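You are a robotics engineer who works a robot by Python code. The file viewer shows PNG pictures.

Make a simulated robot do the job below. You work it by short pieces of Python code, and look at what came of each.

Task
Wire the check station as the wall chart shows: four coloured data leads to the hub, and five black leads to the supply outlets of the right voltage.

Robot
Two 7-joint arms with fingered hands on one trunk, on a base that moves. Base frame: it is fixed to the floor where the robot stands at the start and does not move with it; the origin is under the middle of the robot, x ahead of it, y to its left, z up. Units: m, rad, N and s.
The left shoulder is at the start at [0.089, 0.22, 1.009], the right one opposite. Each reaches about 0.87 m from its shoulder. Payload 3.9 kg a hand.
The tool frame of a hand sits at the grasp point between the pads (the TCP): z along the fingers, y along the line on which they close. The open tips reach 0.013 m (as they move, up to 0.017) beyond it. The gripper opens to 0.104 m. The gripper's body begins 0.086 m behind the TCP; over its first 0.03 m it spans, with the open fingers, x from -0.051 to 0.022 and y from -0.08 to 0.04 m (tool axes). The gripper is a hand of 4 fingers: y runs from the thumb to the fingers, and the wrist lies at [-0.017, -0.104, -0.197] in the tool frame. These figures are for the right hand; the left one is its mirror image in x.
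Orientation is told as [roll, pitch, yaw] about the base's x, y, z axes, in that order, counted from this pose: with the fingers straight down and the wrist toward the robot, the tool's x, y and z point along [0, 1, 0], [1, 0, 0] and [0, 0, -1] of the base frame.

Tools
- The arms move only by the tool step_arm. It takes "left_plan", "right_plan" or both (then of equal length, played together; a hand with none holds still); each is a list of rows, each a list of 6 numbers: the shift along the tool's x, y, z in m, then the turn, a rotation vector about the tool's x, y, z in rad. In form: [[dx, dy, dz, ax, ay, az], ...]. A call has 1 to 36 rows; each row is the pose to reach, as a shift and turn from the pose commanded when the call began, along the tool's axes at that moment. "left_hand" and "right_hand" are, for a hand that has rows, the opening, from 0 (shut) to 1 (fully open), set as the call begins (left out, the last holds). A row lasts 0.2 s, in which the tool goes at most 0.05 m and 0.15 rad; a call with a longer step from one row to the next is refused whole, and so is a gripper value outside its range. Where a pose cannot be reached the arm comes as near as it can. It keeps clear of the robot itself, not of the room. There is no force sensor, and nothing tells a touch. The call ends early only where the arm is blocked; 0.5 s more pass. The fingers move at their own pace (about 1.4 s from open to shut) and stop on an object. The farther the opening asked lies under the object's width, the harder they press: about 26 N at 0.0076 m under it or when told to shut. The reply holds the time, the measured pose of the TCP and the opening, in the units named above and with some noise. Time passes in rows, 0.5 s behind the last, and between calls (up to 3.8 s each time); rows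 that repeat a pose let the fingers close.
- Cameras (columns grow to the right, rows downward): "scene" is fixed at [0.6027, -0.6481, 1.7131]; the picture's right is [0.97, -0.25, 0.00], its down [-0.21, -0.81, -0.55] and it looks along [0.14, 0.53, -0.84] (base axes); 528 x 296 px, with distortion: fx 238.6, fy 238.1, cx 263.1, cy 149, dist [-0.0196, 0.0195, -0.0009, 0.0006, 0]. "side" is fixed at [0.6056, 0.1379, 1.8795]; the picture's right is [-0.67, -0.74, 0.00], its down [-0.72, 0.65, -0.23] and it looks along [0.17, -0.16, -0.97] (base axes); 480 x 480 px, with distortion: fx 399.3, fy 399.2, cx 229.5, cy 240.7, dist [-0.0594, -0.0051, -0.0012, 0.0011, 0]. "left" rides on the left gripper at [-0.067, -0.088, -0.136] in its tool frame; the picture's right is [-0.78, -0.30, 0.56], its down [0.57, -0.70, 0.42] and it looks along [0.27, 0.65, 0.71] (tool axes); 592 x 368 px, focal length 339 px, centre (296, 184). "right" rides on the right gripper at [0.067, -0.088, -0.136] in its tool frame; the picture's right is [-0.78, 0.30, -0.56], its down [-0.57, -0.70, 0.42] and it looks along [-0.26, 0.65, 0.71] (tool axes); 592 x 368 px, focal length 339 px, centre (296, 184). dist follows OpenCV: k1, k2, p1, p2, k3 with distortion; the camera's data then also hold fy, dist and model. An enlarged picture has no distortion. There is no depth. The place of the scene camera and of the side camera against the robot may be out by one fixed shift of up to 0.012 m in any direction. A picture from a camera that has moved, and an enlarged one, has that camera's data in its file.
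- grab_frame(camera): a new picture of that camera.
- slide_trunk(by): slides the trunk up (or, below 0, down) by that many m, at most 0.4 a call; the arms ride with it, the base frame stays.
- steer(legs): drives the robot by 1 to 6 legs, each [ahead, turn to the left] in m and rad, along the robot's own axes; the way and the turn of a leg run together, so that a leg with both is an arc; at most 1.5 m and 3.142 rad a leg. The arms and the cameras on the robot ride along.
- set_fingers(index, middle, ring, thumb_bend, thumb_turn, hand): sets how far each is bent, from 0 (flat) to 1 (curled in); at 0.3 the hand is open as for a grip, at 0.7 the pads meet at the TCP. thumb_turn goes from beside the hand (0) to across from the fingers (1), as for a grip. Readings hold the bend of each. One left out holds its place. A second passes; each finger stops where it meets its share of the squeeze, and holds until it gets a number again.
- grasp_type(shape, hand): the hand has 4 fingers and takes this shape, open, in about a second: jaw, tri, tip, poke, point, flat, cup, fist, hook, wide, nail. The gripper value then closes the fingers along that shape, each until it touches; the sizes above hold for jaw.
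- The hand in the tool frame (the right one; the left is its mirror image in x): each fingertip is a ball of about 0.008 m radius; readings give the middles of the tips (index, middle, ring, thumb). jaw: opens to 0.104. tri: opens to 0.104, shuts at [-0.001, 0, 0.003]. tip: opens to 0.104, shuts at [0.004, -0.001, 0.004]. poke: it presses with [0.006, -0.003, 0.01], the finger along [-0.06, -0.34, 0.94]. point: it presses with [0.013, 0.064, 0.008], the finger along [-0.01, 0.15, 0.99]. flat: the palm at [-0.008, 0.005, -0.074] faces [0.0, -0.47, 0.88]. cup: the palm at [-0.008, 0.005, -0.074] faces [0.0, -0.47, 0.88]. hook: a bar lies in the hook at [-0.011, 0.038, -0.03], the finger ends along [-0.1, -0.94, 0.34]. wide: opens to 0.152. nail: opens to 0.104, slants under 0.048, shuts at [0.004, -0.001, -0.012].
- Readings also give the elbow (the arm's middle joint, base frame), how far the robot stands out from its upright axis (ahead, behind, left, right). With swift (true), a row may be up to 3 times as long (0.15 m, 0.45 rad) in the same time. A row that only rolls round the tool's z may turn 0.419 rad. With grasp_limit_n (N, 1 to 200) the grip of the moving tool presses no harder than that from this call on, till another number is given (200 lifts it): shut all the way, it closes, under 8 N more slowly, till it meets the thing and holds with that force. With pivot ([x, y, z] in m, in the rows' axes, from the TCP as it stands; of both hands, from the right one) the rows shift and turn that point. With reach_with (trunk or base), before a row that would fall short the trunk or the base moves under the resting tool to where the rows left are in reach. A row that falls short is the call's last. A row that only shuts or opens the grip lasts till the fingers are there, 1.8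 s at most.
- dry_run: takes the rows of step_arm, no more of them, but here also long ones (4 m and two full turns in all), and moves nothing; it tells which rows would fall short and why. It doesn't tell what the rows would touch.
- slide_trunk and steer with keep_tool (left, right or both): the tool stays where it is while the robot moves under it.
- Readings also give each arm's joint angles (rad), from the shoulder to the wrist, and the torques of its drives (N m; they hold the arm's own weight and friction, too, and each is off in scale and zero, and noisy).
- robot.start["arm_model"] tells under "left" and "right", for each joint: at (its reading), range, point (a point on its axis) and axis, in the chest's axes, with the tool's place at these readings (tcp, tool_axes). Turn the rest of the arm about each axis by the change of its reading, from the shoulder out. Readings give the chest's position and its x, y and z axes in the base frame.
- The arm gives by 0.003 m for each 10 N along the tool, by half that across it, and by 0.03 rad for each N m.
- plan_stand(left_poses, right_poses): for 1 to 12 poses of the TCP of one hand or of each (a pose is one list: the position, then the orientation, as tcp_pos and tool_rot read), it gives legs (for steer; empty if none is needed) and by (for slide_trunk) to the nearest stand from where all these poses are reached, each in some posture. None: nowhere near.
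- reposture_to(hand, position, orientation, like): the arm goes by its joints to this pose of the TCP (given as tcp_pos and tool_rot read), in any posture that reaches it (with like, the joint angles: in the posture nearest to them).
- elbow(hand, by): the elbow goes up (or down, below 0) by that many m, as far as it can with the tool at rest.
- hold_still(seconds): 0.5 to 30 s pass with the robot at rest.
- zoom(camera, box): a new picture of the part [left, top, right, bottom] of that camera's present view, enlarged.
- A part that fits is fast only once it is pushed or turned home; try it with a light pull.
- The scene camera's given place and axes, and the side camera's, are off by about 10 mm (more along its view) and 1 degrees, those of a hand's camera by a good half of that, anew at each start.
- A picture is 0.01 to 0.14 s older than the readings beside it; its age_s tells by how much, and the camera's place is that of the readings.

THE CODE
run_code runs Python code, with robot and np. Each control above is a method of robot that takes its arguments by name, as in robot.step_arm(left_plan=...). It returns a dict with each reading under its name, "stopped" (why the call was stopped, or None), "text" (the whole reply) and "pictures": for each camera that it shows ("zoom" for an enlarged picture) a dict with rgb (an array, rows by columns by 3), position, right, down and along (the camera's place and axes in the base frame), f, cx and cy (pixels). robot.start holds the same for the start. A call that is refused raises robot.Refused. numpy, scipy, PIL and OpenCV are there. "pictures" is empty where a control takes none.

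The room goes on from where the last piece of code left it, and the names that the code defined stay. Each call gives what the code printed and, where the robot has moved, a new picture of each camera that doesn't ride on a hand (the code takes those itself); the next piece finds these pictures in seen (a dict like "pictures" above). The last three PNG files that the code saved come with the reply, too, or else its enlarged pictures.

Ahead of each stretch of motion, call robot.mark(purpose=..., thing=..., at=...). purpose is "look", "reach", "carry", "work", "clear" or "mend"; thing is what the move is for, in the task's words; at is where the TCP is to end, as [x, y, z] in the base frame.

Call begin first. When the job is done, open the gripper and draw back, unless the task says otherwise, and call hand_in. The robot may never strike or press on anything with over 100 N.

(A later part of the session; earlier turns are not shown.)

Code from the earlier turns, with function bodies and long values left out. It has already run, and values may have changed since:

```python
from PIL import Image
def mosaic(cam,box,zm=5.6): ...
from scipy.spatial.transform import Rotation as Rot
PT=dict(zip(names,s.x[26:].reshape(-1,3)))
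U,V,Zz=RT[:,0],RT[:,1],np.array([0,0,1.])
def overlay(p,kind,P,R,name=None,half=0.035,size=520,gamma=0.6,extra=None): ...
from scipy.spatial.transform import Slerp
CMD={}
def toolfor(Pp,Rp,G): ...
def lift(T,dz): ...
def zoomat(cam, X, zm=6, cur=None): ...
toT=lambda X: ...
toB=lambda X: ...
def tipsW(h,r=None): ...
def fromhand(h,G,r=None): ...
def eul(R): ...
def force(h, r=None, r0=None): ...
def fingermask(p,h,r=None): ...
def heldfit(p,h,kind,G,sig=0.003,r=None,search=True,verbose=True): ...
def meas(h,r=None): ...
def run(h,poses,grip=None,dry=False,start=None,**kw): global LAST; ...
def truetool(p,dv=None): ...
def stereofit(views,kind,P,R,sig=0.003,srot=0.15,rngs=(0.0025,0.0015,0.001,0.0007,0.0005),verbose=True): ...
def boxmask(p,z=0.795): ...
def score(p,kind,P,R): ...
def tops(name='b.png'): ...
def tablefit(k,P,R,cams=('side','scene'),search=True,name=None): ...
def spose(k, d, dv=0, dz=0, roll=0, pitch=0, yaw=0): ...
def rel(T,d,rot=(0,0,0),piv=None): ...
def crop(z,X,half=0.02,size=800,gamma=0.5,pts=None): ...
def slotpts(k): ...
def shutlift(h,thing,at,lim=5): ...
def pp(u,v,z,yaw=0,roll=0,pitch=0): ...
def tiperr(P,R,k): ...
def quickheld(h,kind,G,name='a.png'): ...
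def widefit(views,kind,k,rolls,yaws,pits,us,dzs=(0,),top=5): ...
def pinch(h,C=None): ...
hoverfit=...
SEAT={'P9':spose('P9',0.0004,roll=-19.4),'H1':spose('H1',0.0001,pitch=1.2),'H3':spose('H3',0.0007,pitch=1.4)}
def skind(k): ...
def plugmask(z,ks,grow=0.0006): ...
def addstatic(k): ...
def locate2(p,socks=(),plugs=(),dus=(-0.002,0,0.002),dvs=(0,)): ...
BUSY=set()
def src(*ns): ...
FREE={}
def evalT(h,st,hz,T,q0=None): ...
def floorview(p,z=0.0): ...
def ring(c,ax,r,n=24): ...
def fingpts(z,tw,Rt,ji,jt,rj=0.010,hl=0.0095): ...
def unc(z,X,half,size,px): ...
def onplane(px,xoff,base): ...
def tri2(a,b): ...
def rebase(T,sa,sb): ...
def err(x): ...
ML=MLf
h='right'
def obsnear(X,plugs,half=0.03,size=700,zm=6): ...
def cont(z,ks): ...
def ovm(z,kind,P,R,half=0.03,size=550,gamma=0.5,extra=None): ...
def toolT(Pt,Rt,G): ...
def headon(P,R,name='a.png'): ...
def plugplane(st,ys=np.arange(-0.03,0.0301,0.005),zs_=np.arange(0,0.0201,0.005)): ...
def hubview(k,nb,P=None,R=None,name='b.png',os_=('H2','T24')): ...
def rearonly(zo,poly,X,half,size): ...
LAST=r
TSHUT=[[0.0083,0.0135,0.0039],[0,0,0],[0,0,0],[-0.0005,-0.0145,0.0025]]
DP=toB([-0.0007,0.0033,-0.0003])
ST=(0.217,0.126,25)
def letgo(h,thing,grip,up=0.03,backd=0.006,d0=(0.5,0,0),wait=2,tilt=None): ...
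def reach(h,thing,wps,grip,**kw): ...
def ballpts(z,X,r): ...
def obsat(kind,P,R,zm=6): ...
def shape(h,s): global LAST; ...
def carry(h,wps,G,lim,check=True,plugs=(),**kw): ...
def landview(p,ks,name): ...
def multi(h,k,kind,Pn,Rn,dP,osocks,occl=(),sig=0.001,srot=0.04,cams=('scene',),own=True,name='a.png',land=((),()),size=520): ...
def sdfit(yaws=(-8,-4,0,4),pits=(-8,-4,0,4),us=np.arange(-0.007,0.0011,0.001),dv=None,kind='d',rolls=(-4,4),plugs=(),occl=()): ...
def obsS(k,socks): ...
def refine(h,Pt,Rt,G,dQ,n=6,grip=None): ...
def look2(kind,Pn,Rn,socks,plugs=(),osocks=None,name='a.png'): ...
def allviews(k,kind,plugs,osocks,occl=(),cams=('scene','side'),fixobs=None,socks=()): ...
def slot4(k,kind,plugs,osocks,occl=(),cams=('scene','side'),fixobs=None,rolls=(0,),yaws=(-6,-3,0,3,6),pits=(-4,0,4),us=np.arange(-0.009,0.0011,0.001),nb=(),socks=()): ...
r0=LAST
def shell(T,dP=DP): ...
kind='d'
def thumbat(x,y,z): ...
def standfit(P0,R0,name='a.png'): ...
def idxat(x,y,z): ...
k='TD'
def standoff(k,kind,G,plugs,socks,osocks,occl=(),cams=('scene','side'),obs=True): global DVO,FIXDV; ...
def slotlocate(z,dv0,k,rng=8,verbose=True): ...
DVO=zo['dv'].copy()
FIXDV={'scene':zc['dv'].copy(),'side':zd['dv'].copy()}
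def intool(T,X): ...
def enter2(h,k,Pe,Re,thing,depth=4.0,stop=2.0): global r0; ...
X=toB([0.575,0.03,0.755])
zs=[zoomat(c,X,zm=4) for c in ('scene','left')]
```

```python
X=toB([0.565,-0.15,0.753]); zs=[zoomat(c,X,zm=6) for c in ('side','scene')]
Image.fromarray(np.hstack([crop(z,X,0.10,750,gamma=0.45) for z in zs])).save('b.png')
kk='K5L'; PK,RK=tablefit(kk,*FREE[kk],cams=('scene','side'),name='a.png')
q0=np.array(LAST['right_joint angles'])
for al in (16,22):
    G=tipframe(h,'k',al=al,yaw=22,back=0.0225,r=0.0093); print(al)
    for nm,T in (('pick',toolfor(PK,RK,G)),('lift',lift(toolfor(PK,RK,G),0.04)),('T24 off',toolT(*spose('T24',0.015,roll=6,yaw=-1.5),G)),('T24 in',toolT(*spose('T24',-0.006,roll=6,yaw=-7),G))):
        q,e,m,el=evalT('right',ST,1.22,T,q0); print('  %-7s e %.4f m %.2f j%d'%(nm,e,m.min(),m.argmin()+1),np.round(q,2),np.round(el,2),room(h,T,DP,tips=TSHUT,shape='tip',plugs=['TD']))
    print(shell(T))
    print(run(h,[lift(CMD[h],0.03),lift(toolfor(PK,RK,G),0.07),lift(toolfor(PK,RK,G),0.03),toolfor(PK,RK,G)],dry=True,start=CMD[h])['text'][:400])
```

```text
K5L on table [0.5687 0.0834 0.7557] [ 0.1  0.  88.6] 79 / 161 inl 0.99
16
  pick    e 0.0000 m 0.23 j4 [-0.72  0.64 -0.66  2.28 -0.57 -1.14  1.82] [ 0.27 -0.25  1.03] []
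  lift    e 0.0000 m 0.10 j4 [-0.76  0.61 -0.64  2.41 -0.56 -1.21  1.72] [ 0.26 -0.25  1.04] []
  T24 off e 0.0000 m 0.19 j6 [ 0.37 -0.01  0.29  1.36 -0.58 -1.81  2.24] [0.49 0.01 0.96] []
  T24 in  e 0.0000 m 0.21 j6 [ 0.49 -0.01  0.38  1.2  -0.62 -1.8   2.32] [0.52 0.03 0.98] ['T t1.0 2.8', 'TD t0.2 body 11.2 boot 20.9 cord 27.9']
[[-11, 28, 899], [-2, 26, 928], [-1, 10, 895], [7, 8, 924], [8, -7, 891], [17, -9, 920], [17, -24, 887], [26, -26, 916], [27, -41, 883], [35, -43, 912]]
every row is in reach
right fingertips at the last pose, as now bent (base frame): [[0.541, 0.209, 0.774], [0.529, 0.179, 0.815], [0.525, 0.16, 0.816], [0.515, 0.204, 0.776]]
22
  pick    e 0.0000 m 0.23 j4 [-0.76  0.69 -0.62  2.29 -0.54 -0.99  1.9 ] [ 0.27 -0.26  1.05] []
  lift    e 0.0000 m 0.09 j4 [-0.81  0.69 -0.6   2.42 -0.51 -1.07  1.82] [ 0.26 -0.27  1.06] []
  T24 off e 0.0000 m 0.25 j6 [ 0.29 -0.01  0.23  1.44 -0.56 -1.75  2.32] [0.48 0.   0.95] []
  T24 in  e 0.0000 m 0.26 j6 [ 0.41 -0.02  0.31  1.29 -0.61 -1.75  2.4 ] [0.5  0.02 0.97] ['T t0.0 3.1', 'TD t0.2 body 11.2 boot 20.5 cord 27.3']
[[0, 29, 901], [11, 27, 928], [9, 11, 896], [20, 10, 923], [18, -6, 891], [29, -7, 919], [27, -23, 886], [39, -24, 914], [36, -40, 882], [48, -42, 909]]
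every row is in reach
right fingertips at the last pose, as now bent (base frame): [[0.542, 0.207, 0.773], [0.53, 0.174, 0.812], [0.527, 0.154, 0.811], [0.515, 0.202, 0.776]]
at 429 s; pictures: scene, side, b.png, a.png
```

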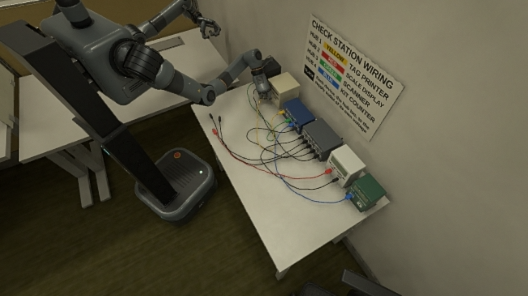

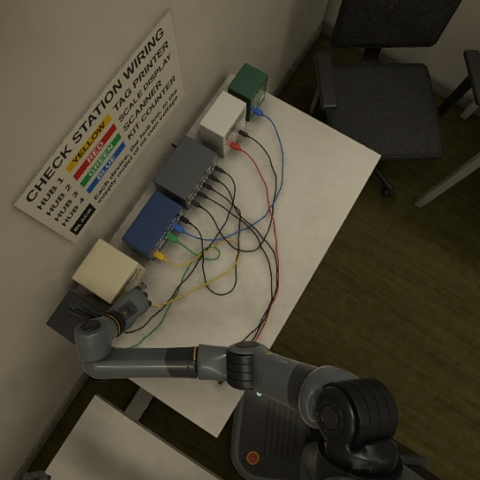

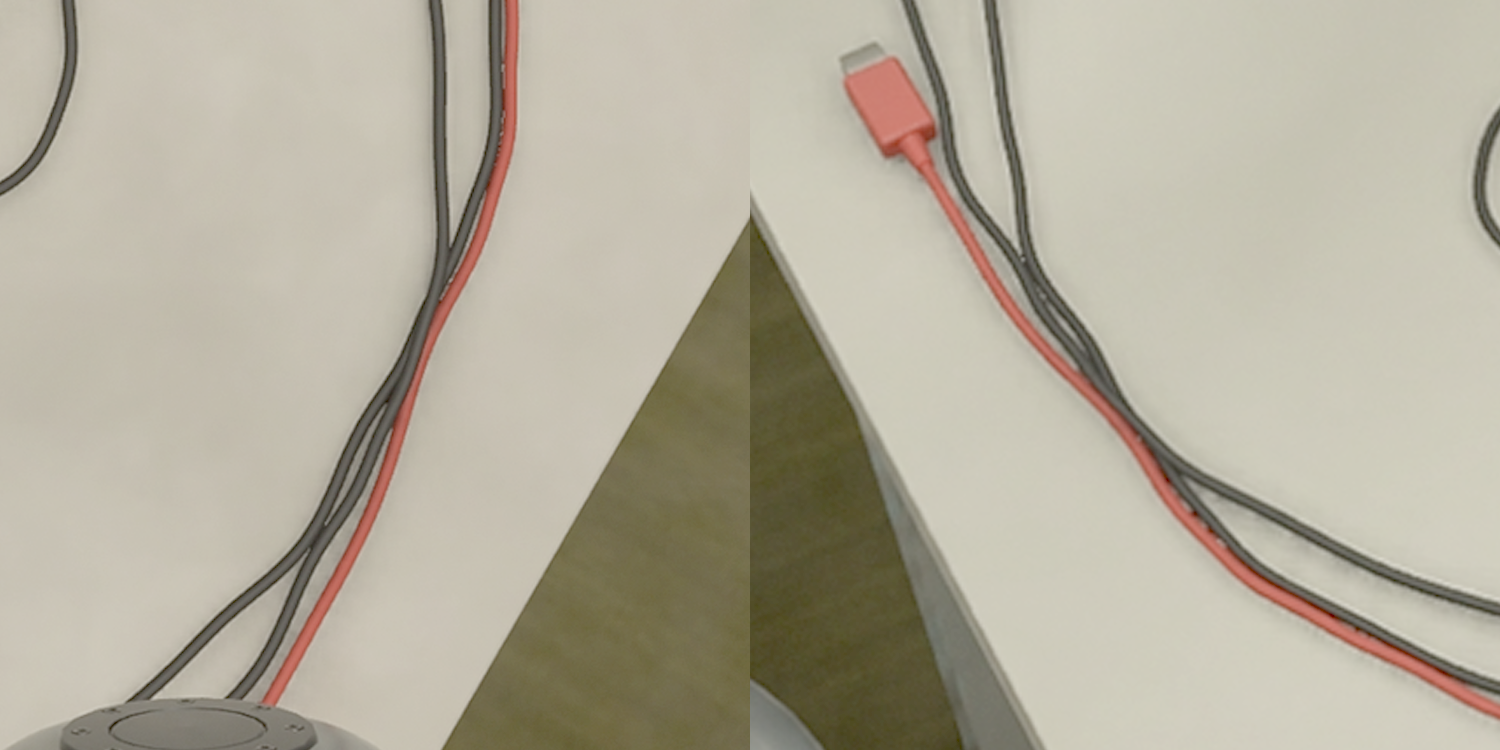

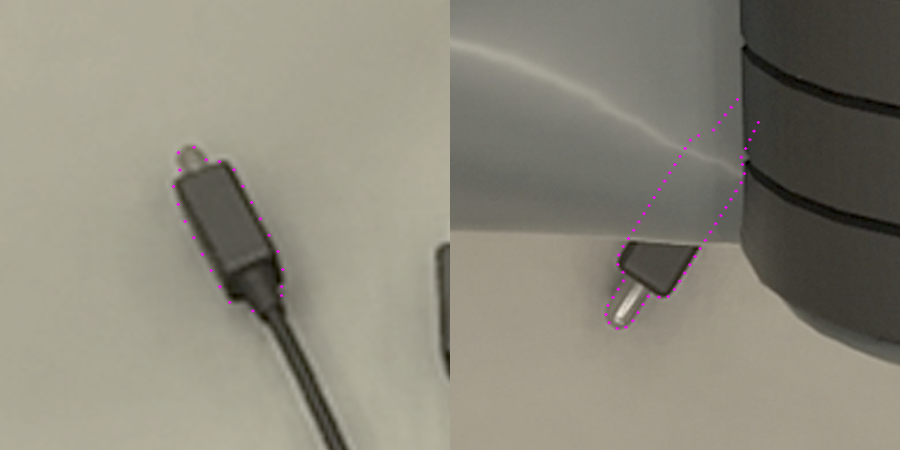

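```python
kind='k'; G=tipframe(h,'k',al=22,yaw=21,back=0.0225,r=0.0093)
Th=lift(toolfor(PK,RK,G),0.024)
C=CMD[h]; ps=[rel(C,[0.5,0,0]),rel(C,[-2,0,0.5]),rel(C,[-6,0,7]),rel(C,[-12,0,20]),rel(C,[-18,0,32])]
robot.mark(purpose='clear',thing='yellow lead',at=[float(x) for x in ps[-1][0]])
r=run(h,ps,grip=0.25,start=C)
C=CMD[h]; Rv=Slerp([0,1],Rot.from_matrix([C[1],Th[1]]))(0.5).as_matrix()
via=(toB([0.72,0.04,0.825]),Rv)
reach(h,'black lead from the 24V outlet',[via,Th],0.25)
shape(h,'tip')
Pr,Rr=hoverfit(h,kk,PK,RK)
X=PT['TD']-0.012*U; vs=[zoomat(c,X) for c in('left','side','scene')]
for z,d0,rg in zip(vs,(ML['dv'],np.zeros(6),np.zeros(6)),(8,3,3)): slotlocate(z,d0,'T24',rg)
def seatfit(k,vs,name='b.png'):
    ro=eul(SEAT[k][1])[0] if k in SEAT else 0
    print(k,end=':'); Pn,Rn=widefit(vs,skind(k),k,(ro-4,ro,ro+4),(-3,0,3),(-3,0,3),np.arange(-0.003,0.0011,0.001),top=1); SEAT[k]=(Pn,Rn); addstatic(k); BUSY.discard(k)
    Image.fromarray(np.hstack([overlay(z,skind(k),Pn,Rn,half=0.03,size=400,gamma=0.55) for z in vs])).save(name)
seatfit('TD',vs)
```

```text
[right] rows 5 stopped None t 431.0 err(uvz) mm [-2.5  0.9  1.9] rot mrad [ 7. -2.  4.] w 0.0270 q [ 0.44  0.14 -0.04  1.25 -0.4  -2.01  2.34]
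[right] rows 14 stopped None t 434.2 err(uvz) mm [-1.1 -1.   1.1] rot mrad [ 1. -6.  5.] w 0.0270 q [-0.85  0.62 -0.57  2.38 -0.54 -0.98  1.76]
None tip 0.096
 as read [0.5699 0.083  0.7556] [-0.3  0.1 88.4] diff [ 1.2 -0.3  0. ] 202 / 212 inl 0.96
 slot left [40.   -0.25  3.  ] 20
 slot side [29.43  0.    0.  ] 20
 slot scene [30.    0.25 -0.25] 20
TD:  cand [-0.5 -0.4  0.5] [0.8 0.2 0.6] 206 0.97 score 11.19
at 435 s; pictures: scene, side, a.png, b.png
```

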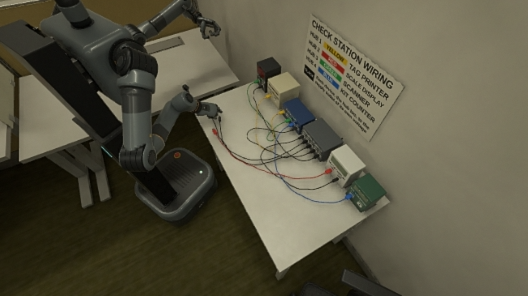

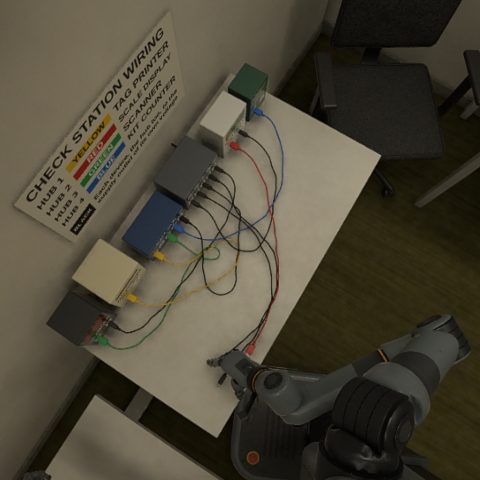

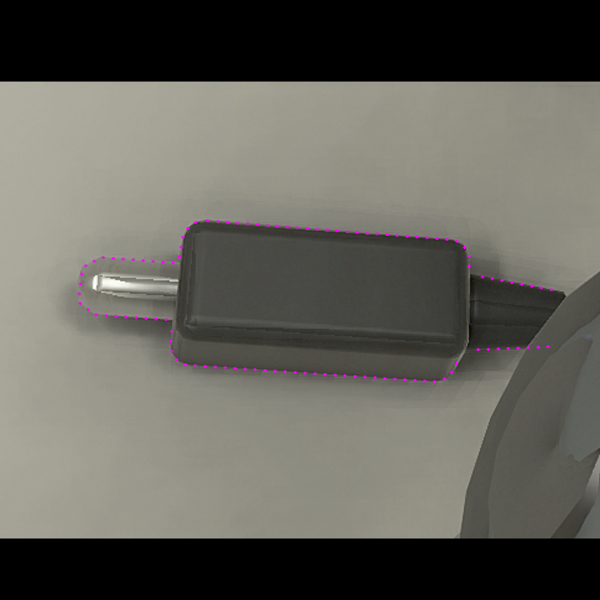

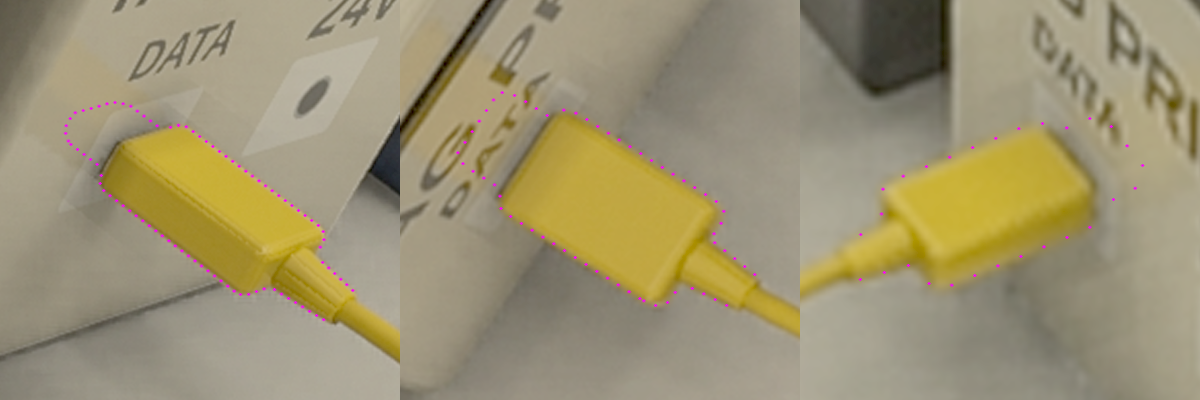

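```python
def godown2(h,Pr,Rr,G,zt=0.7588,grip=None,prof=((0.2,0.02),(0.45,0.07),(0.7,0.15),(0.9,0.3),(1,0.52),(1,0.8),(1,0.95),(1,1)),t=None):
    Tg=toolfor(Pr,Rr,G); t=np.array(t if t is not None else [[0.0085,0.0175,0.0037],[0,-0.018,0.003]]); z=(Tg[0]+t@Tg[1].T)[:,2]; Te=lift(Tg,zt-z.mean()); Tm=meas(h); r0=LAST
    ps=[(Tm[0]+(Te[0]-Tm[0])*np.array([a,a,b]),Slerp([0,1],Rot.from_matrix([Tm[1],Te[1]]))(a).as_matrix()) for a,b in prof]
    r=run(h,ps,grip=grip); tw=tipsW(h)[[0,3]]; print(' F',force(h,r,r0),'tips z',np.round(tw[:,2],4),'in plug',np.round((tw-Pr)@Rr*1e3,1).tolist()); return tw
tw=godown2(h,Pr,Rr,G,zt=0.7586,grip=0.19)
zp=zoomat(h,Pr-0.014*Rr[:,0],zm=4.5); zo=zoomat('scene',PK-0.014*RK[:,0])
Image.fromarray(np.hstack([overlay(zp,kind,Pr,Rr,half=0.035,size=600),crop(zo,PK-0.014*RK[:,0],0.05,600,gamma=0.55)])).save('a.png')
```

```text
[right] rows 8 stopped None t 437.2 err(uvz) mm [-0.1  1.4 -0.5] rot mrad [ 3. -5. -0.] w 0.0186 q [-0.82  0.59 -0.58  2.28 -0.56 -0.93  1.8 ]
 F [ 0.7 -0.6 -3.7] tips z [0.7589 0.7613] in plug [[-21.2, -8.4, 3.3], [-20.9, 15.2, 5.6]]
at 437 s; pictures: scene, side, a.png
```

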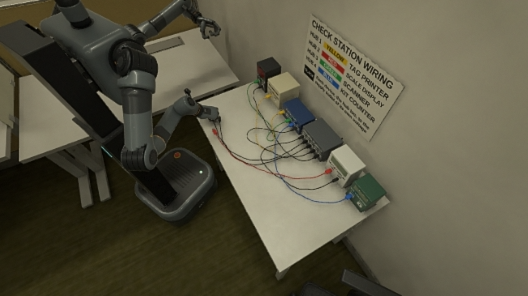

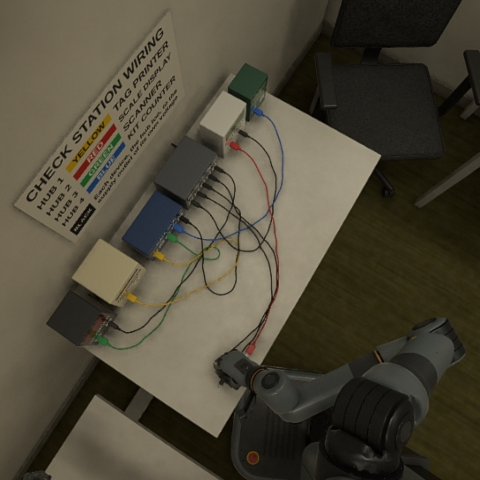

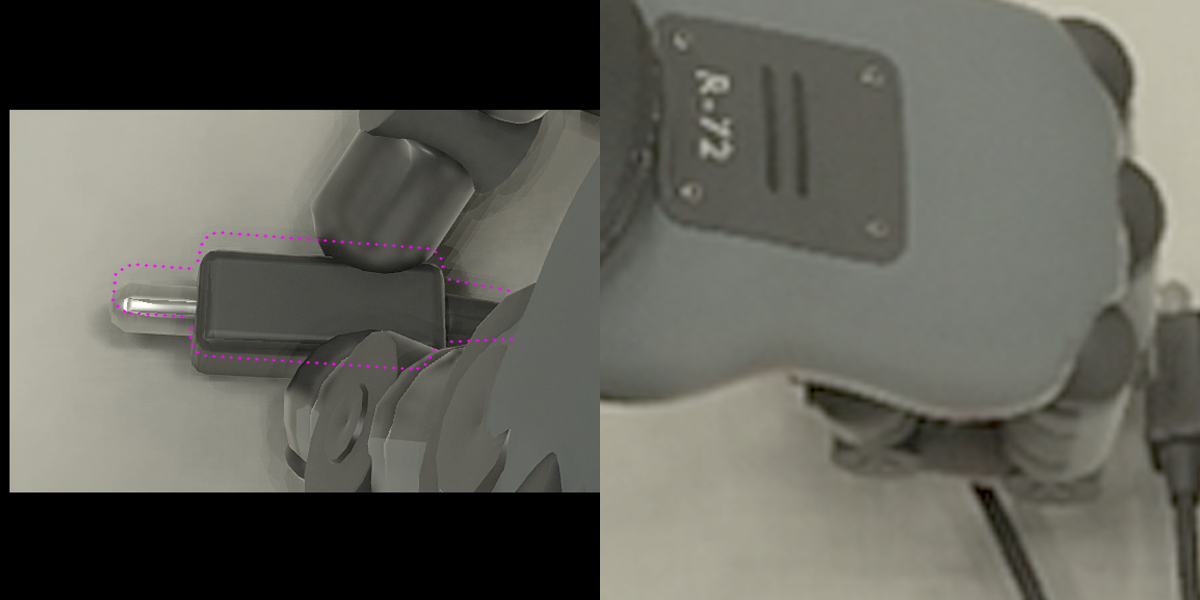

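```python
print(LAST[h+'_fingertips'])
k='T24'; BUSY.add(k)
r=shutlift(h,'black lead to the tag printer 24V socket',toolT(*spose(k,0.015),G)[0],lim=10)
print(LAST[h+'_fingertips'])
G=quickheld(h,kind,G)
P,R=fromhand(h,G); print(np.round((tipsW(h)[[0,3]]-P)@R*1e3,1))
ps=carry(h,[pp(0.66,0.04,0.80,62,2),pp(0.80,-0.02,0.805,15,6),spose(k,0.016,roll=6,yaw=-1.5)],G,14,plugs=['TD'])
```

```text
[[0.0073, 0.0078, 0.0025], [-0.0105, -0.0043, -0.048], [-0.0298, -0.0073, -0.056], [-0.0001, -0.0146, 0.0003]]
[right] rows 1 stopped None t 438.3 err(uvz) mm [-0.1  1.8 -0.4] rot mrad [ 4.  1. -2.] w 0.0153 q [-0.82  0.6  -0.57  2.28 -0.55 -0.94  1.79]
[right] rows 5 stopped None t 439.7 err(uvz) mm [ 0.4  0.4 -3.1] rot mrad [-1.  4. -1.] w 0.0099 q [-0.83  0.63 -0.57  2.4  -0.51 -1.02  1.75]
[[0.0077, 0.0095, 0.0041], [-0.0115, -0.0024, -0.0567], [-0.0306, -0.0056, -0.0639], [-0.0006, -0.0135, 0.0025]]
 plug true [0.5675 0.0815 0.7848] [ 2.1  0.  93.6] n 139 / 218 inl 0.99 sd [ 0.2  0.   0.6 19.1 16.1  7. ] | shift in hand [-2.   2.8 -0.8] [1.9 0.1 5.2] | read->true [ 0. -0.  0.]
[ 0.0191 -0.0088  0.0152]
[[-21.2 -10.9   4.2]
 [-19.1  13.5   5.1]]
16 every row is in reach
[ 0.865 -0.032  0.797] ['T t0.0 24.2']
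at 440 s; pictures: scene, side, a.png
```

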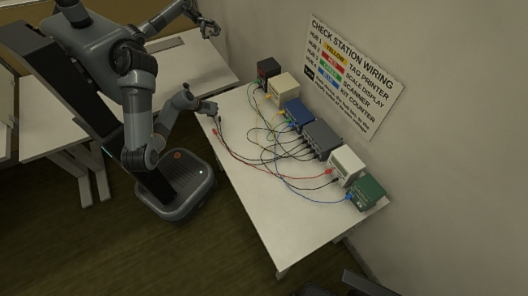

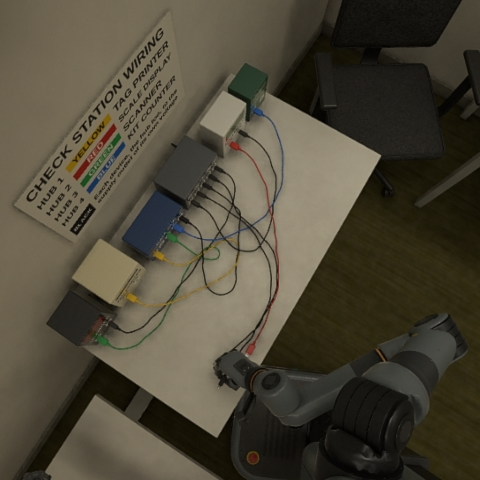

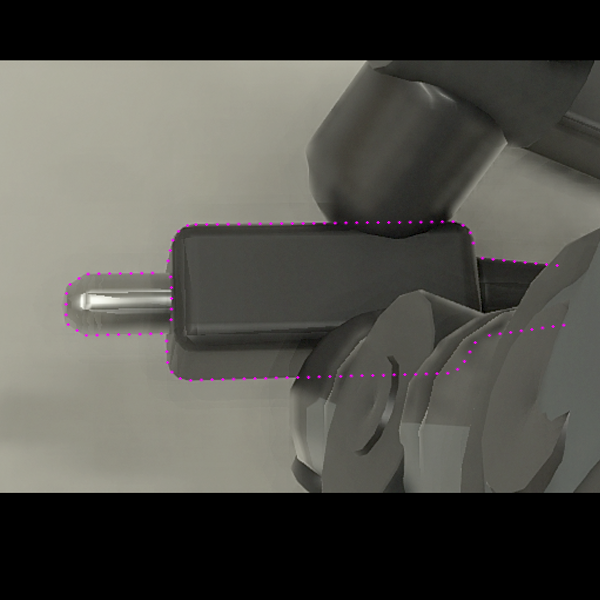

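```python
ps=carry(h,[pp(0.66,0.04,0.815,62,2),pp(0.80,-0.02,0.812,15,6),spose(k,0.016,roll=6,yaw=-1.5)],G,14,plugs=['TD'])
r=run(h,ps,grip=0,start=CMD[h],grasp_limit_n=14); print(LAST[h+'_fingertips'])
def standoff(k,kind,G,plugs,socks,occl=(),cams=('scene','side'),obs=True,loc=None):
    global FIXDV,DVO
    Pq,Rq=fromhand(h,G); print(' by readings',tiperr(Pq+DP,Rq,k))
    p=mosaic(h,[0,0,592,368],zm=2); fingermask(p,h); locate2(p,list(socks),list(plugs),dus=np.arange(-0.003,0.0031,0.001),dvs=np.arange(-0.003,0.0031,0.001)); dP=truetool(p)[0]-meas(h)[0]; print(' dP',toT(dP)); landview(p,plugs,'b.png')
    zp=zoomat(h,Pq-0.012*Rq[:,0],zm=5); zp['dv']=p['dv']; fingermask(zp,h); boxmask(zp); plugmask(zp,occl)
    P1,R1,G1=heldfit(zp,h,kind,G,sig=0.002,search=False); print(' own',tiperr(P1,R1,k))
    X=PT[k]-0.015*U; vs=[zp]
    for c in (('left',) if obs else ())+tuple(cams):
        z=zoomat(c,X); d0=ML['dv'] if c=='left' else np.zeros(6); z['dv']=d0.copy(); handmask(z,h,dP,0.001); plugmask(z,occl); slotlocate(z,d0,loc or k,8 if c=='left' else 2); vs.append(z)
        z.pop('mask'); handmask(z,h,dP,0.0005); plugmask(z,occl)
        if c=='left': DVO=z['dv'].copy()
        else: FIXDV[c]=z['dv'].copy()
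    Ps,Rs=stereofit(vs,kind,P1,R1,sig=0.001,srot=0.05,rngs=(0.0012,0.0008,0.0006,0.0005)); print(' TIP',tiperr(Ps,Rs,k),'tips in plug',np.round((tipsW(h)[[0,3]]+dP-Ps)@Rs*1e3,1).tolist())
    ims=[overlay(z,kind,Ps,Rs,half=0.032,size=480,gamma=0.5,extra=slotpts(k)) for z in vs]
    while len(ims) not in (2,4): ims.append(np.zeros_like(ims[0]))
    Image.fromarray(np.vstack([np.hstack(ims[i:i+2]) for i in range(0,len(ims),2)])).save('a.png'); return Ps,Rs,vs,dP
Ps,Rs,vs,dP=standoff(k,kind,G,['D_TD','D_H1'],[],occl=['TD','S9','SD'])
tops('c.png')
```

```text
16 every row is in reach
[ 0.865 -0.032  0.797] ['T t0.0 24.2']
[right] rows 16 stopped None t 443.4 err(uvz) mm [-1.7 -1.2 -1.4] rot mrad [ 1.  8. -6.] w 0.0088 q [ 0.27  0.19  0.01  1.42 -0.32 -1.88  2.55]
[[0.0077, 0.0095, 0.0041], [-0.0115, -0.0024, -0.0567], [-0.0306, -0.0056, -0.0639], [0.0003, -0.0118, 0.0018]]
 by readings [-8.8 -1.4 -1.7]
 locate2 score 218 dv [ 0.7  1.6  0.  -3.2 -3.9 -1.9] sd at plug [0.1  0.1  0.18] start [ 0. -1.]
 dP [ 0.      0.002  -0.0009]
 plug true [ 0.8887 -0.0327  0.788 ] [-0.1  0.2  0.6] n 71 / 217 inl 0.66 sd [ 0.1  0.3  1.  26.6 24.5  9.4] | shift in hand [ 0.5 -0.5  0.2] [-6.4  0.   2.3] | read->true [ 0.   2.1 -0.8]
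 own [-7.6 -2.8 -2. ]
 slot left [32.4   0.75  2.  ] 20
 slot scene [17.29  0.25  0.25] 20
 slot side [17.47  0.    0.5 ] 20
 stereo [ 0.8888 -0.0335  0.7885] [ 4.8  0.5 -4.7] tip [ 0.8977 -0.0343  0.7884] n 239 inl 0.99 sd [ 0.   0.   0.1 13.3  4.2  3.8]
 TIP [-7.5 -4.5 -1.5] tips in plug [[-21.3, -10.8, 3.2], [-20.5, 11.7, 5.4]]
at 443 s; pictures: scene, side, b.png, a.png, c.png
```

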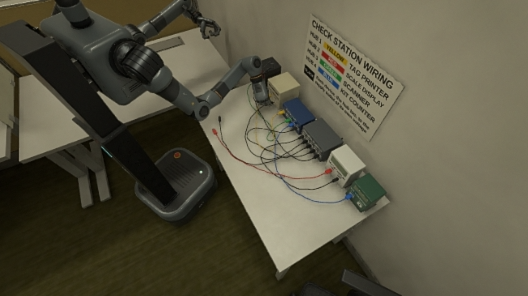

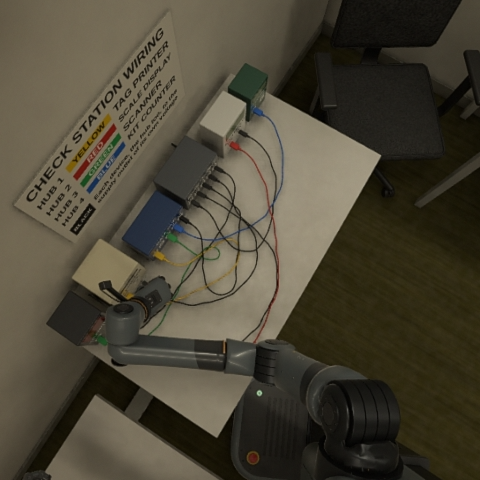

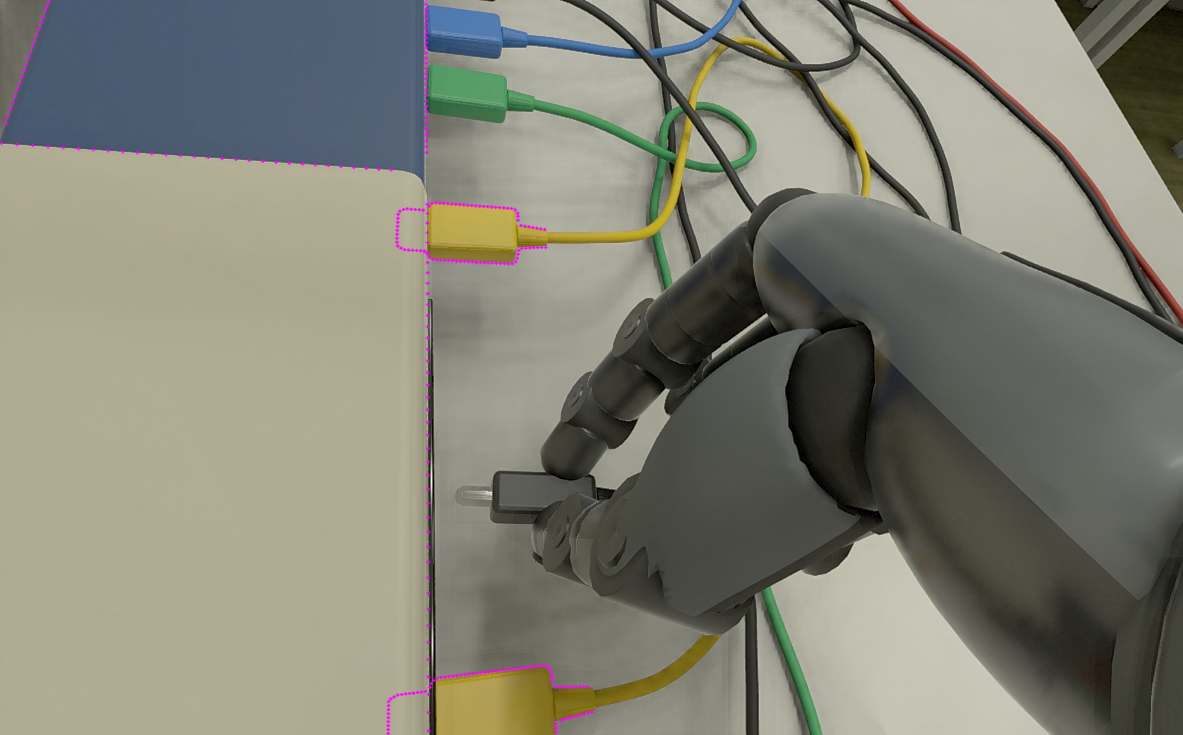

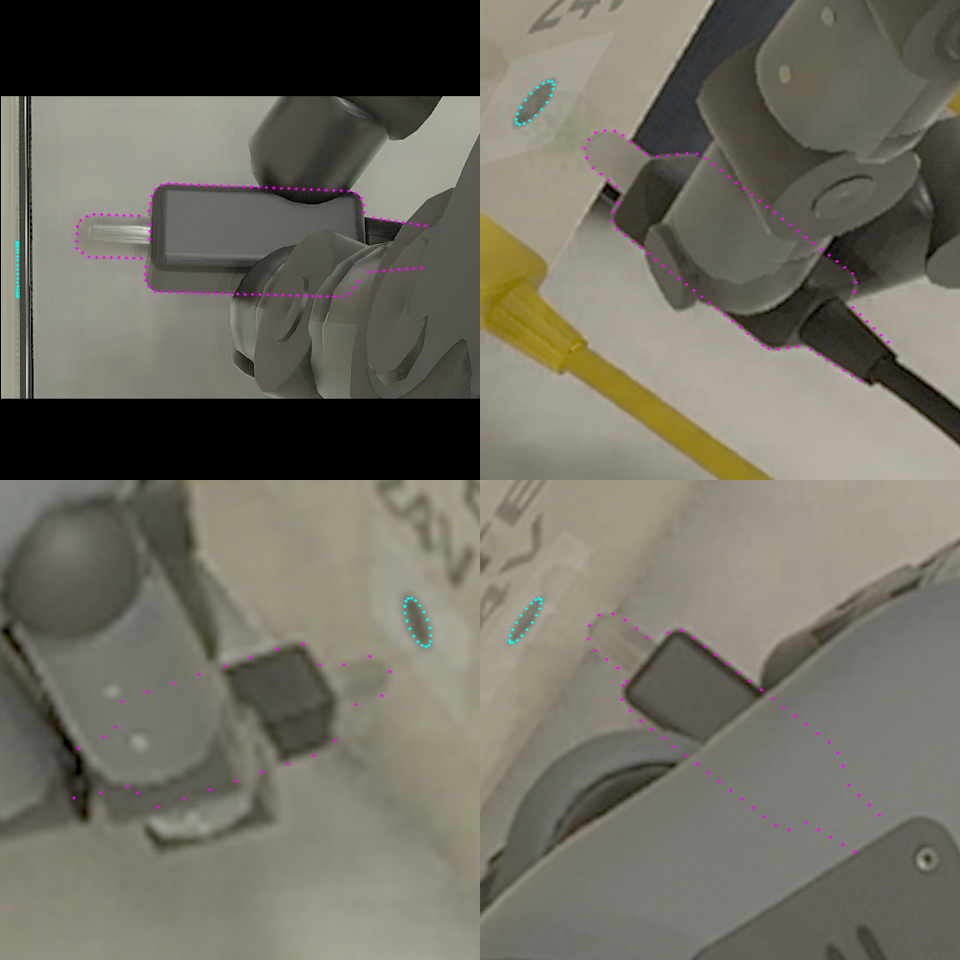

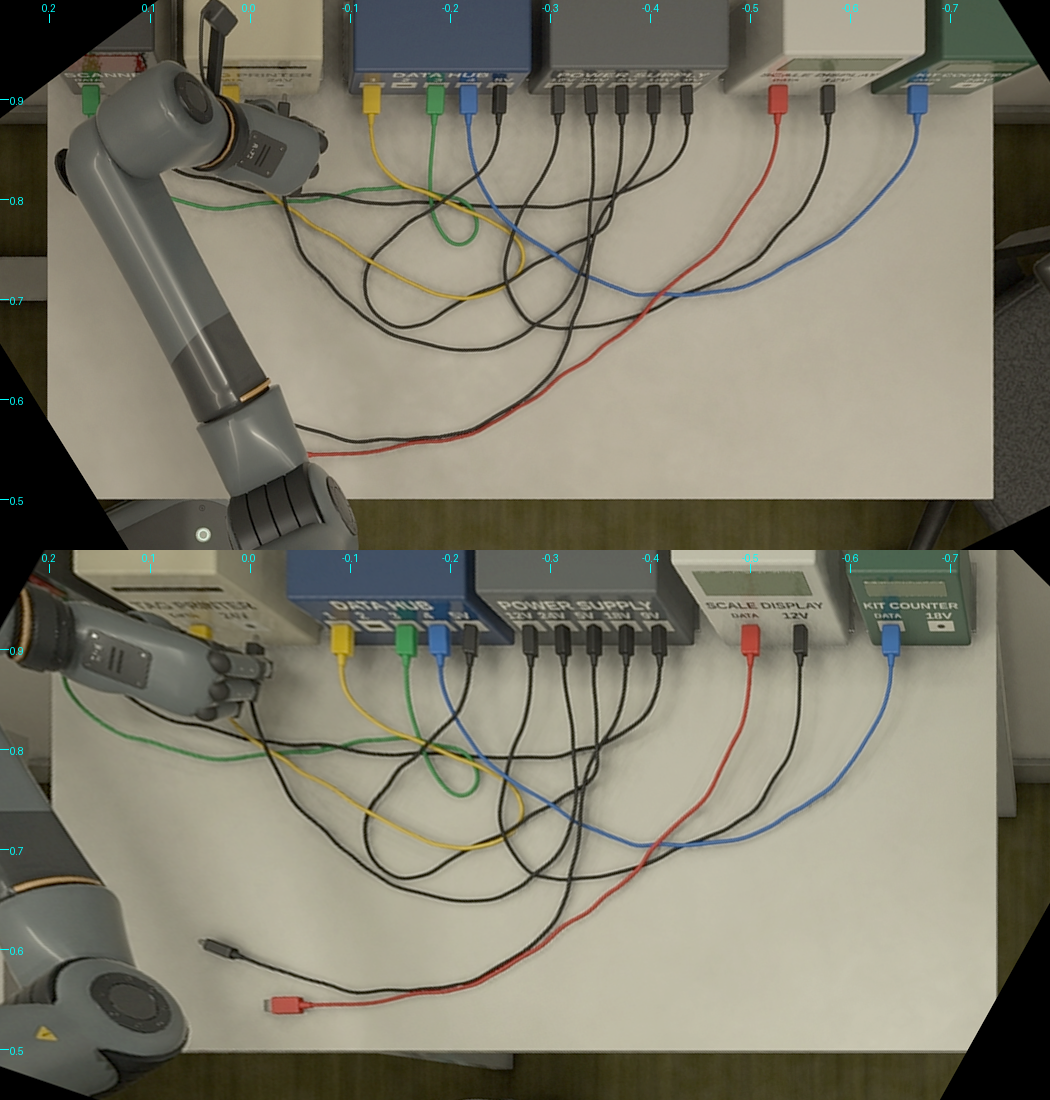

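```python
def enter2(h,k,Pe,Re,thing,depth=4.0,stop=2.0,rot=(0,0,0),dP=None,g2=0.75):
    global r0
    M0=meas(h); e=tiperr(Pe,Re,k); C0=CMD[h]; a=-e[0]-stop; piv=Pe+0.009*Re[:,0]-(DP if dP is None else dP)+(C0[0]-M0[0]); rot=np.array(rot,float)
    robot.mark(purpose='work',thing=thing,at=[float(x) for x in rel(C0,[a+stop+9,-e[1],-e[2]])[0]])
    r0=LAST
    run(h,[rel(C0,[0.3*a,-0.6*e[1],-0.6*e[2]],0.6*rot,piv),rel(C0,[0.75*a,-e[1],-e[2]],rot,piv),rel(C0,[a,-e[1],-e[2]],rot,piv)],start=C0)
    def now():
        M1=meas(h); Rd=M1[1]@M0[1].T; return M1[0]+Rd@(Pe-M0[0]),Rd@Re
    e=tiperr(*now(),k); print(' at mouth',e); C0=CMD[h]; a=max(-e[0],0.5); r0=LAST; e=e*g2
    r=run(h,[rel(C0,[0.3*a,-e[1],-e[2]]),rel(C0,[a+0.3*depth,-e[1],-e[2]]),rel(C0,[a+depth,-e[1],-e[2]])],start=C0)
    P,R=now(); print(' F',force(h,r,r0),'by readings',tiperr(P,R,k),eul(R)); return P,R
Pn,Rn=enter2(h,k,Ps,Rs,'black lead into the tag printer 24V socket',depth=4.0,rot=(0,0,2.5),dP=dP)
Pn,Rn=slot4(k,kind,['D_TD','D_H1'],['T24'],fixobs=DVO,rolls=(5,),occl=['TD','S9','SD'],nb=['TD'])
```

```text
[right] rows 3 stopped None t 444.3 err(uvz) mm [-0.8 -1.6 -2.3] rot mrad [ 0.  6. -5.] w 0.0088 q [ 0.28  0.2   0.    1.41 -0.31 -1.87  2.52]
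 at mouth [-1.2 -0.4 -0.9]
[right] rows 3 stopped None t 445.2 err(uvz) mm [-2.8 -0.6 -2.3] rot mrad [-0.  9. -7.] w 0.0085 q [ 0.29  0.2   0.    1.4  -0.31 -1.86  2.52]
 F [ 4.1  1.  -0.2] by readings [ 2.   0.9 -0.3] [ 4.7  0.5 -2.3]
 locate2 score 241 dv [ 0.5  1.7 -0.6 -3.8 -1.1  0.1] sd at plug [0.09 0.08 0.15] start [ 0. -1.]
  cand [-7.5  1.   0.2] [ 1.8  0.8 -5.4] 184 0.97 score 7.11
  cand [-7.5  1.   0.2] [ 1.9  0.7 -5.4] 186 0.97 score 7.12
  cand [-7.5  0.9  0.2] [ 1.9  0.8 -5.4] 187 0.97 score 7.04
 dP [-0.3  2.5 -0.3] tip [1.4 0.1 0.1] tips in plug [[-20.7, -9.1, 3.6], [-19.4, 12.7, 5.2]] to socket [[-29.0, -6.2, 3.8], [-25.6, 15.2, 6.1]] ['T t0.0 15.1']
at 445 s; pictures: scene, side, a.png
```

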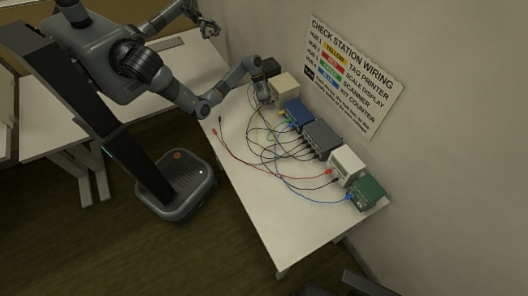

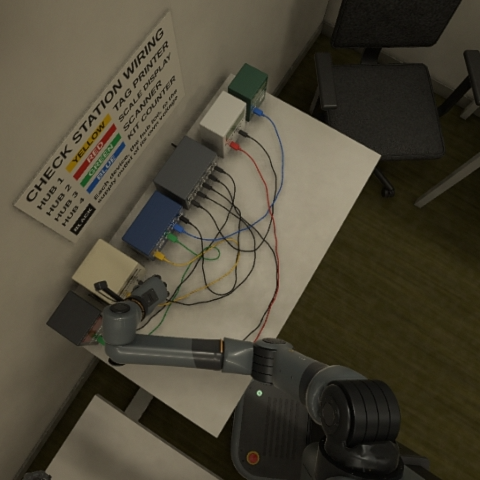

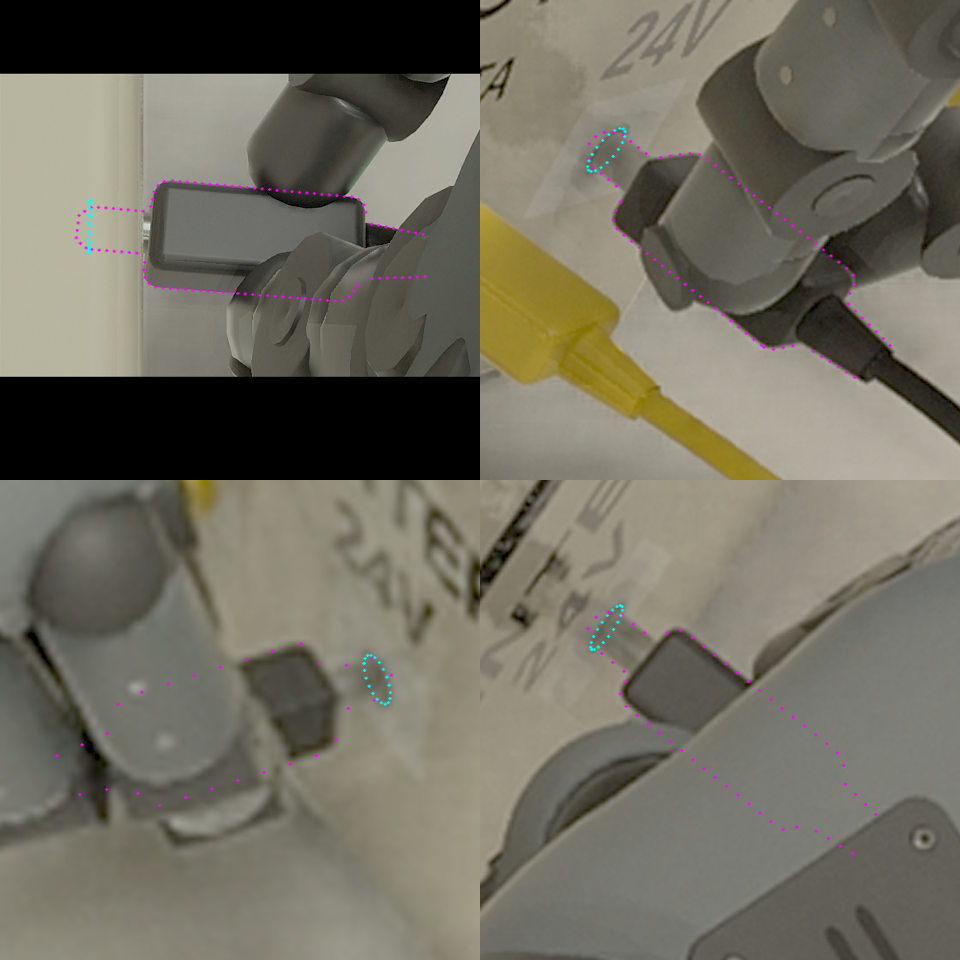

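```python
r=press2(h,du=10.5,dv0=-0.4,dv=0.8,dz0=0,dz=0,yaw=-2,lim=26,fs=(0.1,0.4,0.72,1))
def obsdv(loc,occl=(),X=None):
    z=zoomat('left',PT[k]-0.015*U); z['dv']=ML['dv'].copy(); handmask(z,h,DP,0.001); plugmask(z,occl)
    if loc in SEAT:
        g=np.arange(-7,7.1,0.5); d0=ML['dv']; z.pop('mask'); handmask(z,h,DP,0.001); best=None
        for sx in g:
            for sy in g:
                z['dv']=d0+np.array([0,0,0,sy/z['f'],-sx/z['f'],0]); s=score(z,skind(loc),*SEAT[loc])
                if best is None or s>best[0]: best=(s,z['dv'].copy(),sx,sy)
        print(' obs by plug',loc,np.round(best[0],2),best[2:]); return best[1]
    slotlocate(z,ML['dv'],loc,8); return z['dv']
DVO=obsdv('TD')
Pn,Rn=slot4(k,kind,['D_TD','D_H1'],['T24'],fixobs=DVO,rolls=(3,),occl=['TD','S9','SD'],nb=['TD'],us=np.arange(-0.008,0.0011,0.001))
```

```text
[right] rows 4 stopped None t 446.4 err(uvz) mm [-4.9 -4.1  0.8] rot mrad [-0.  5. -6.] w 0.0057 q [ 0.34  0.2   0.02  1.34 -0.31 -1.86  2.54]
 F [ 4.5  6.6 -3.9] tips [[ 0.8864 -0.0371  0.8012]
 [ 0.8795 -0.0277  0.7999]] [0.0075, 0.0019, 0.0003] [-0.0031, -0.0031, -0.0008]
 obs by plug TD 3.78 (np.float64(0.0), np.float64(3.5))
 locate2 score 210 dv [ 0.7  3.  -1.8 -1.  -6.3  0.1] sd at plug [0.09 0.09 0.16] start [1. 0.]
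  cand [-6.7  0.3  0.6] [4.6 3.3 0.5] 47 0.96 score 3.12
  cand [-5.1  1.1 -0.6] [-6.9 -6.9 -8. ] 82 0.96 score 5.19
  cand [-5.6  0.7  0.1] [ 4.1 -0.1 -2.9] 66 1.0 score 3.08
 dP [0.9 3.6 0.1] tip [ 3.8 -0.1  0.5] tips in plug [[-10.6, -8.1, 12.4], [-18.8, 0.3, 13.1]] to socket [[-18.0, -3.7, 11.3], [-24.9, 5.7, 10.0]] ['T i0.0 11.2']
at 446 s; pictures: scene, side, a.png
```

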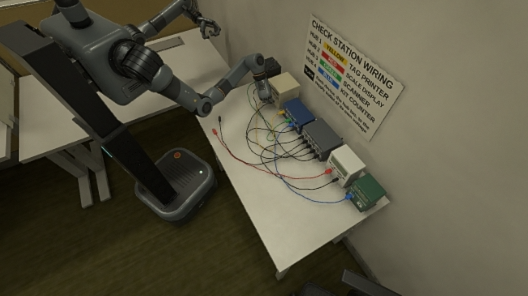

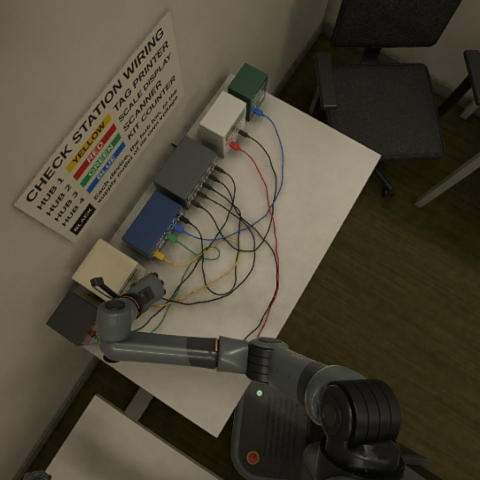

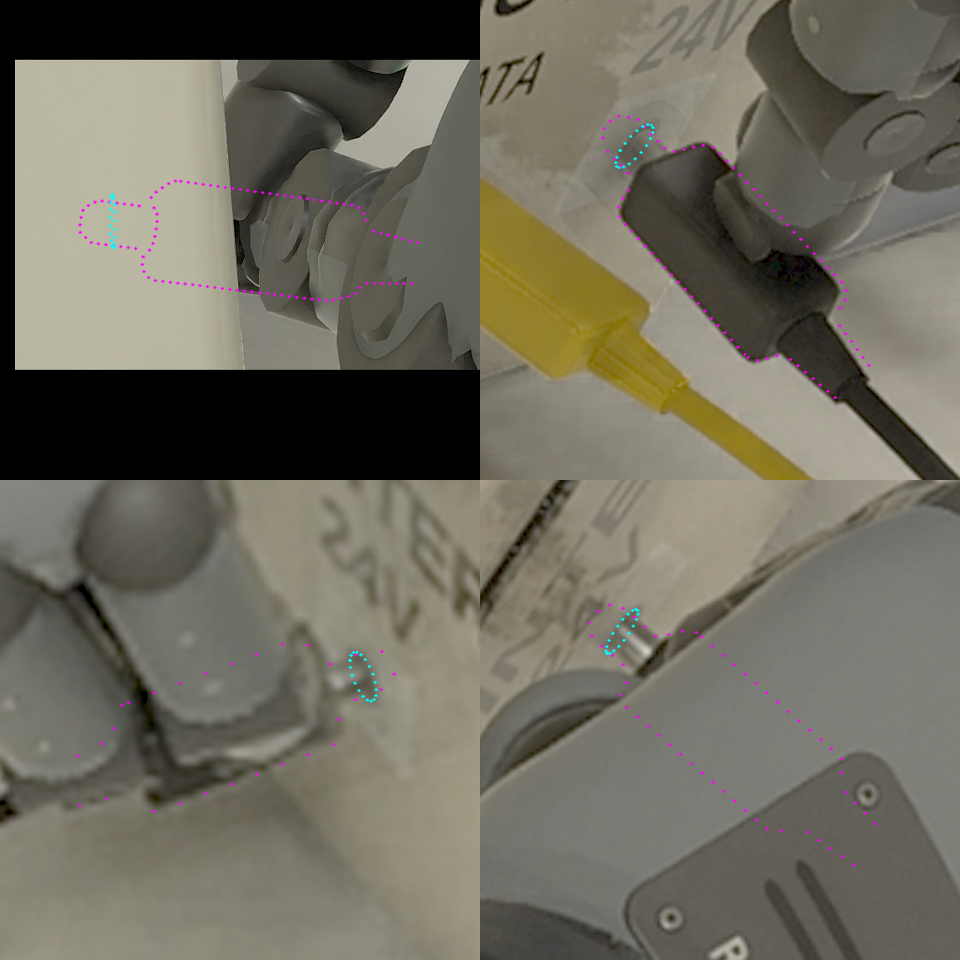

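```python
C=CMD[h]; piv=pinch(h)
ps=[rel(C,[-1,0,4]),rel(C,[-5,0.5,5]),rel(C,[-10,1,4])]
robot.mark(purpose='mend',thing='black lead in the tag printer 24V socket',at=[float(x) for x in rel(C,[-11,1,-7])[0]])
r=run(h,ps,grip=0.22,start=C); print(LAST[h+'_fingertips'])
Pn,Rn=slot4(k,kind,['D_TD','D_H1'],['T24'],fixobs=DVO,rolls=(-8,2),occl=['TD','S9','SD'],nb=['TD'],us=np.arange(-0.007,-0.003,0.001),yaws=(-12,-8,-4,0),pits=(-16,-12,-8,-4))
```

```text
[right] rows 3 stopped None t 447.5 err(uvz) mm [-0.1 -1.7 -1.2] rot mrad [ 3.  6. -1.] w 0.0226 q [ 0.31  0.19  0.02  1.39 -0.32 -1.88  2.54]
[[0.0075, 0.0177, 0.0038], [-0.0114, -0.0038, -0.0457], [-0.03, -0.0069, -0.0537], [0.0007, -0.0197, 0.0029]]
 locate2 score 227 dv [ 1.5  2.8 -0.7 -1.6 -1.   0.9] sd at plug [0.09 0.1  0.17] start [-1.  0.]
  cand [-5.4  0.5 -0.8] [-19.7  -6.6  -3.3] 212 0.96 score 7.50
  cand [-4.1  0.6 -0.7] [-16.   -5.9  -3.2] 234 0.95 score 7.85
  cand [-5.4  1.6 -0.7] [-3.9 -5.  -3.5] 148 0.95 score 6.17
 dP [-1.1  3.2 -0.4] tip [4.8 0.1 0.2] tips in plug [[-24.7, -18.7, 4.7], [-15.9, 15.1, 19.9]] to socket [[-30.6, -14.5, 6.4], [-20.4, 21.6, 12.5]] ['T t0.0 9.8', 'TD t0.0 body 9.6 boot 16.9 cord 22.7']
at 447 s; pictures: scene, side, a.png
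```

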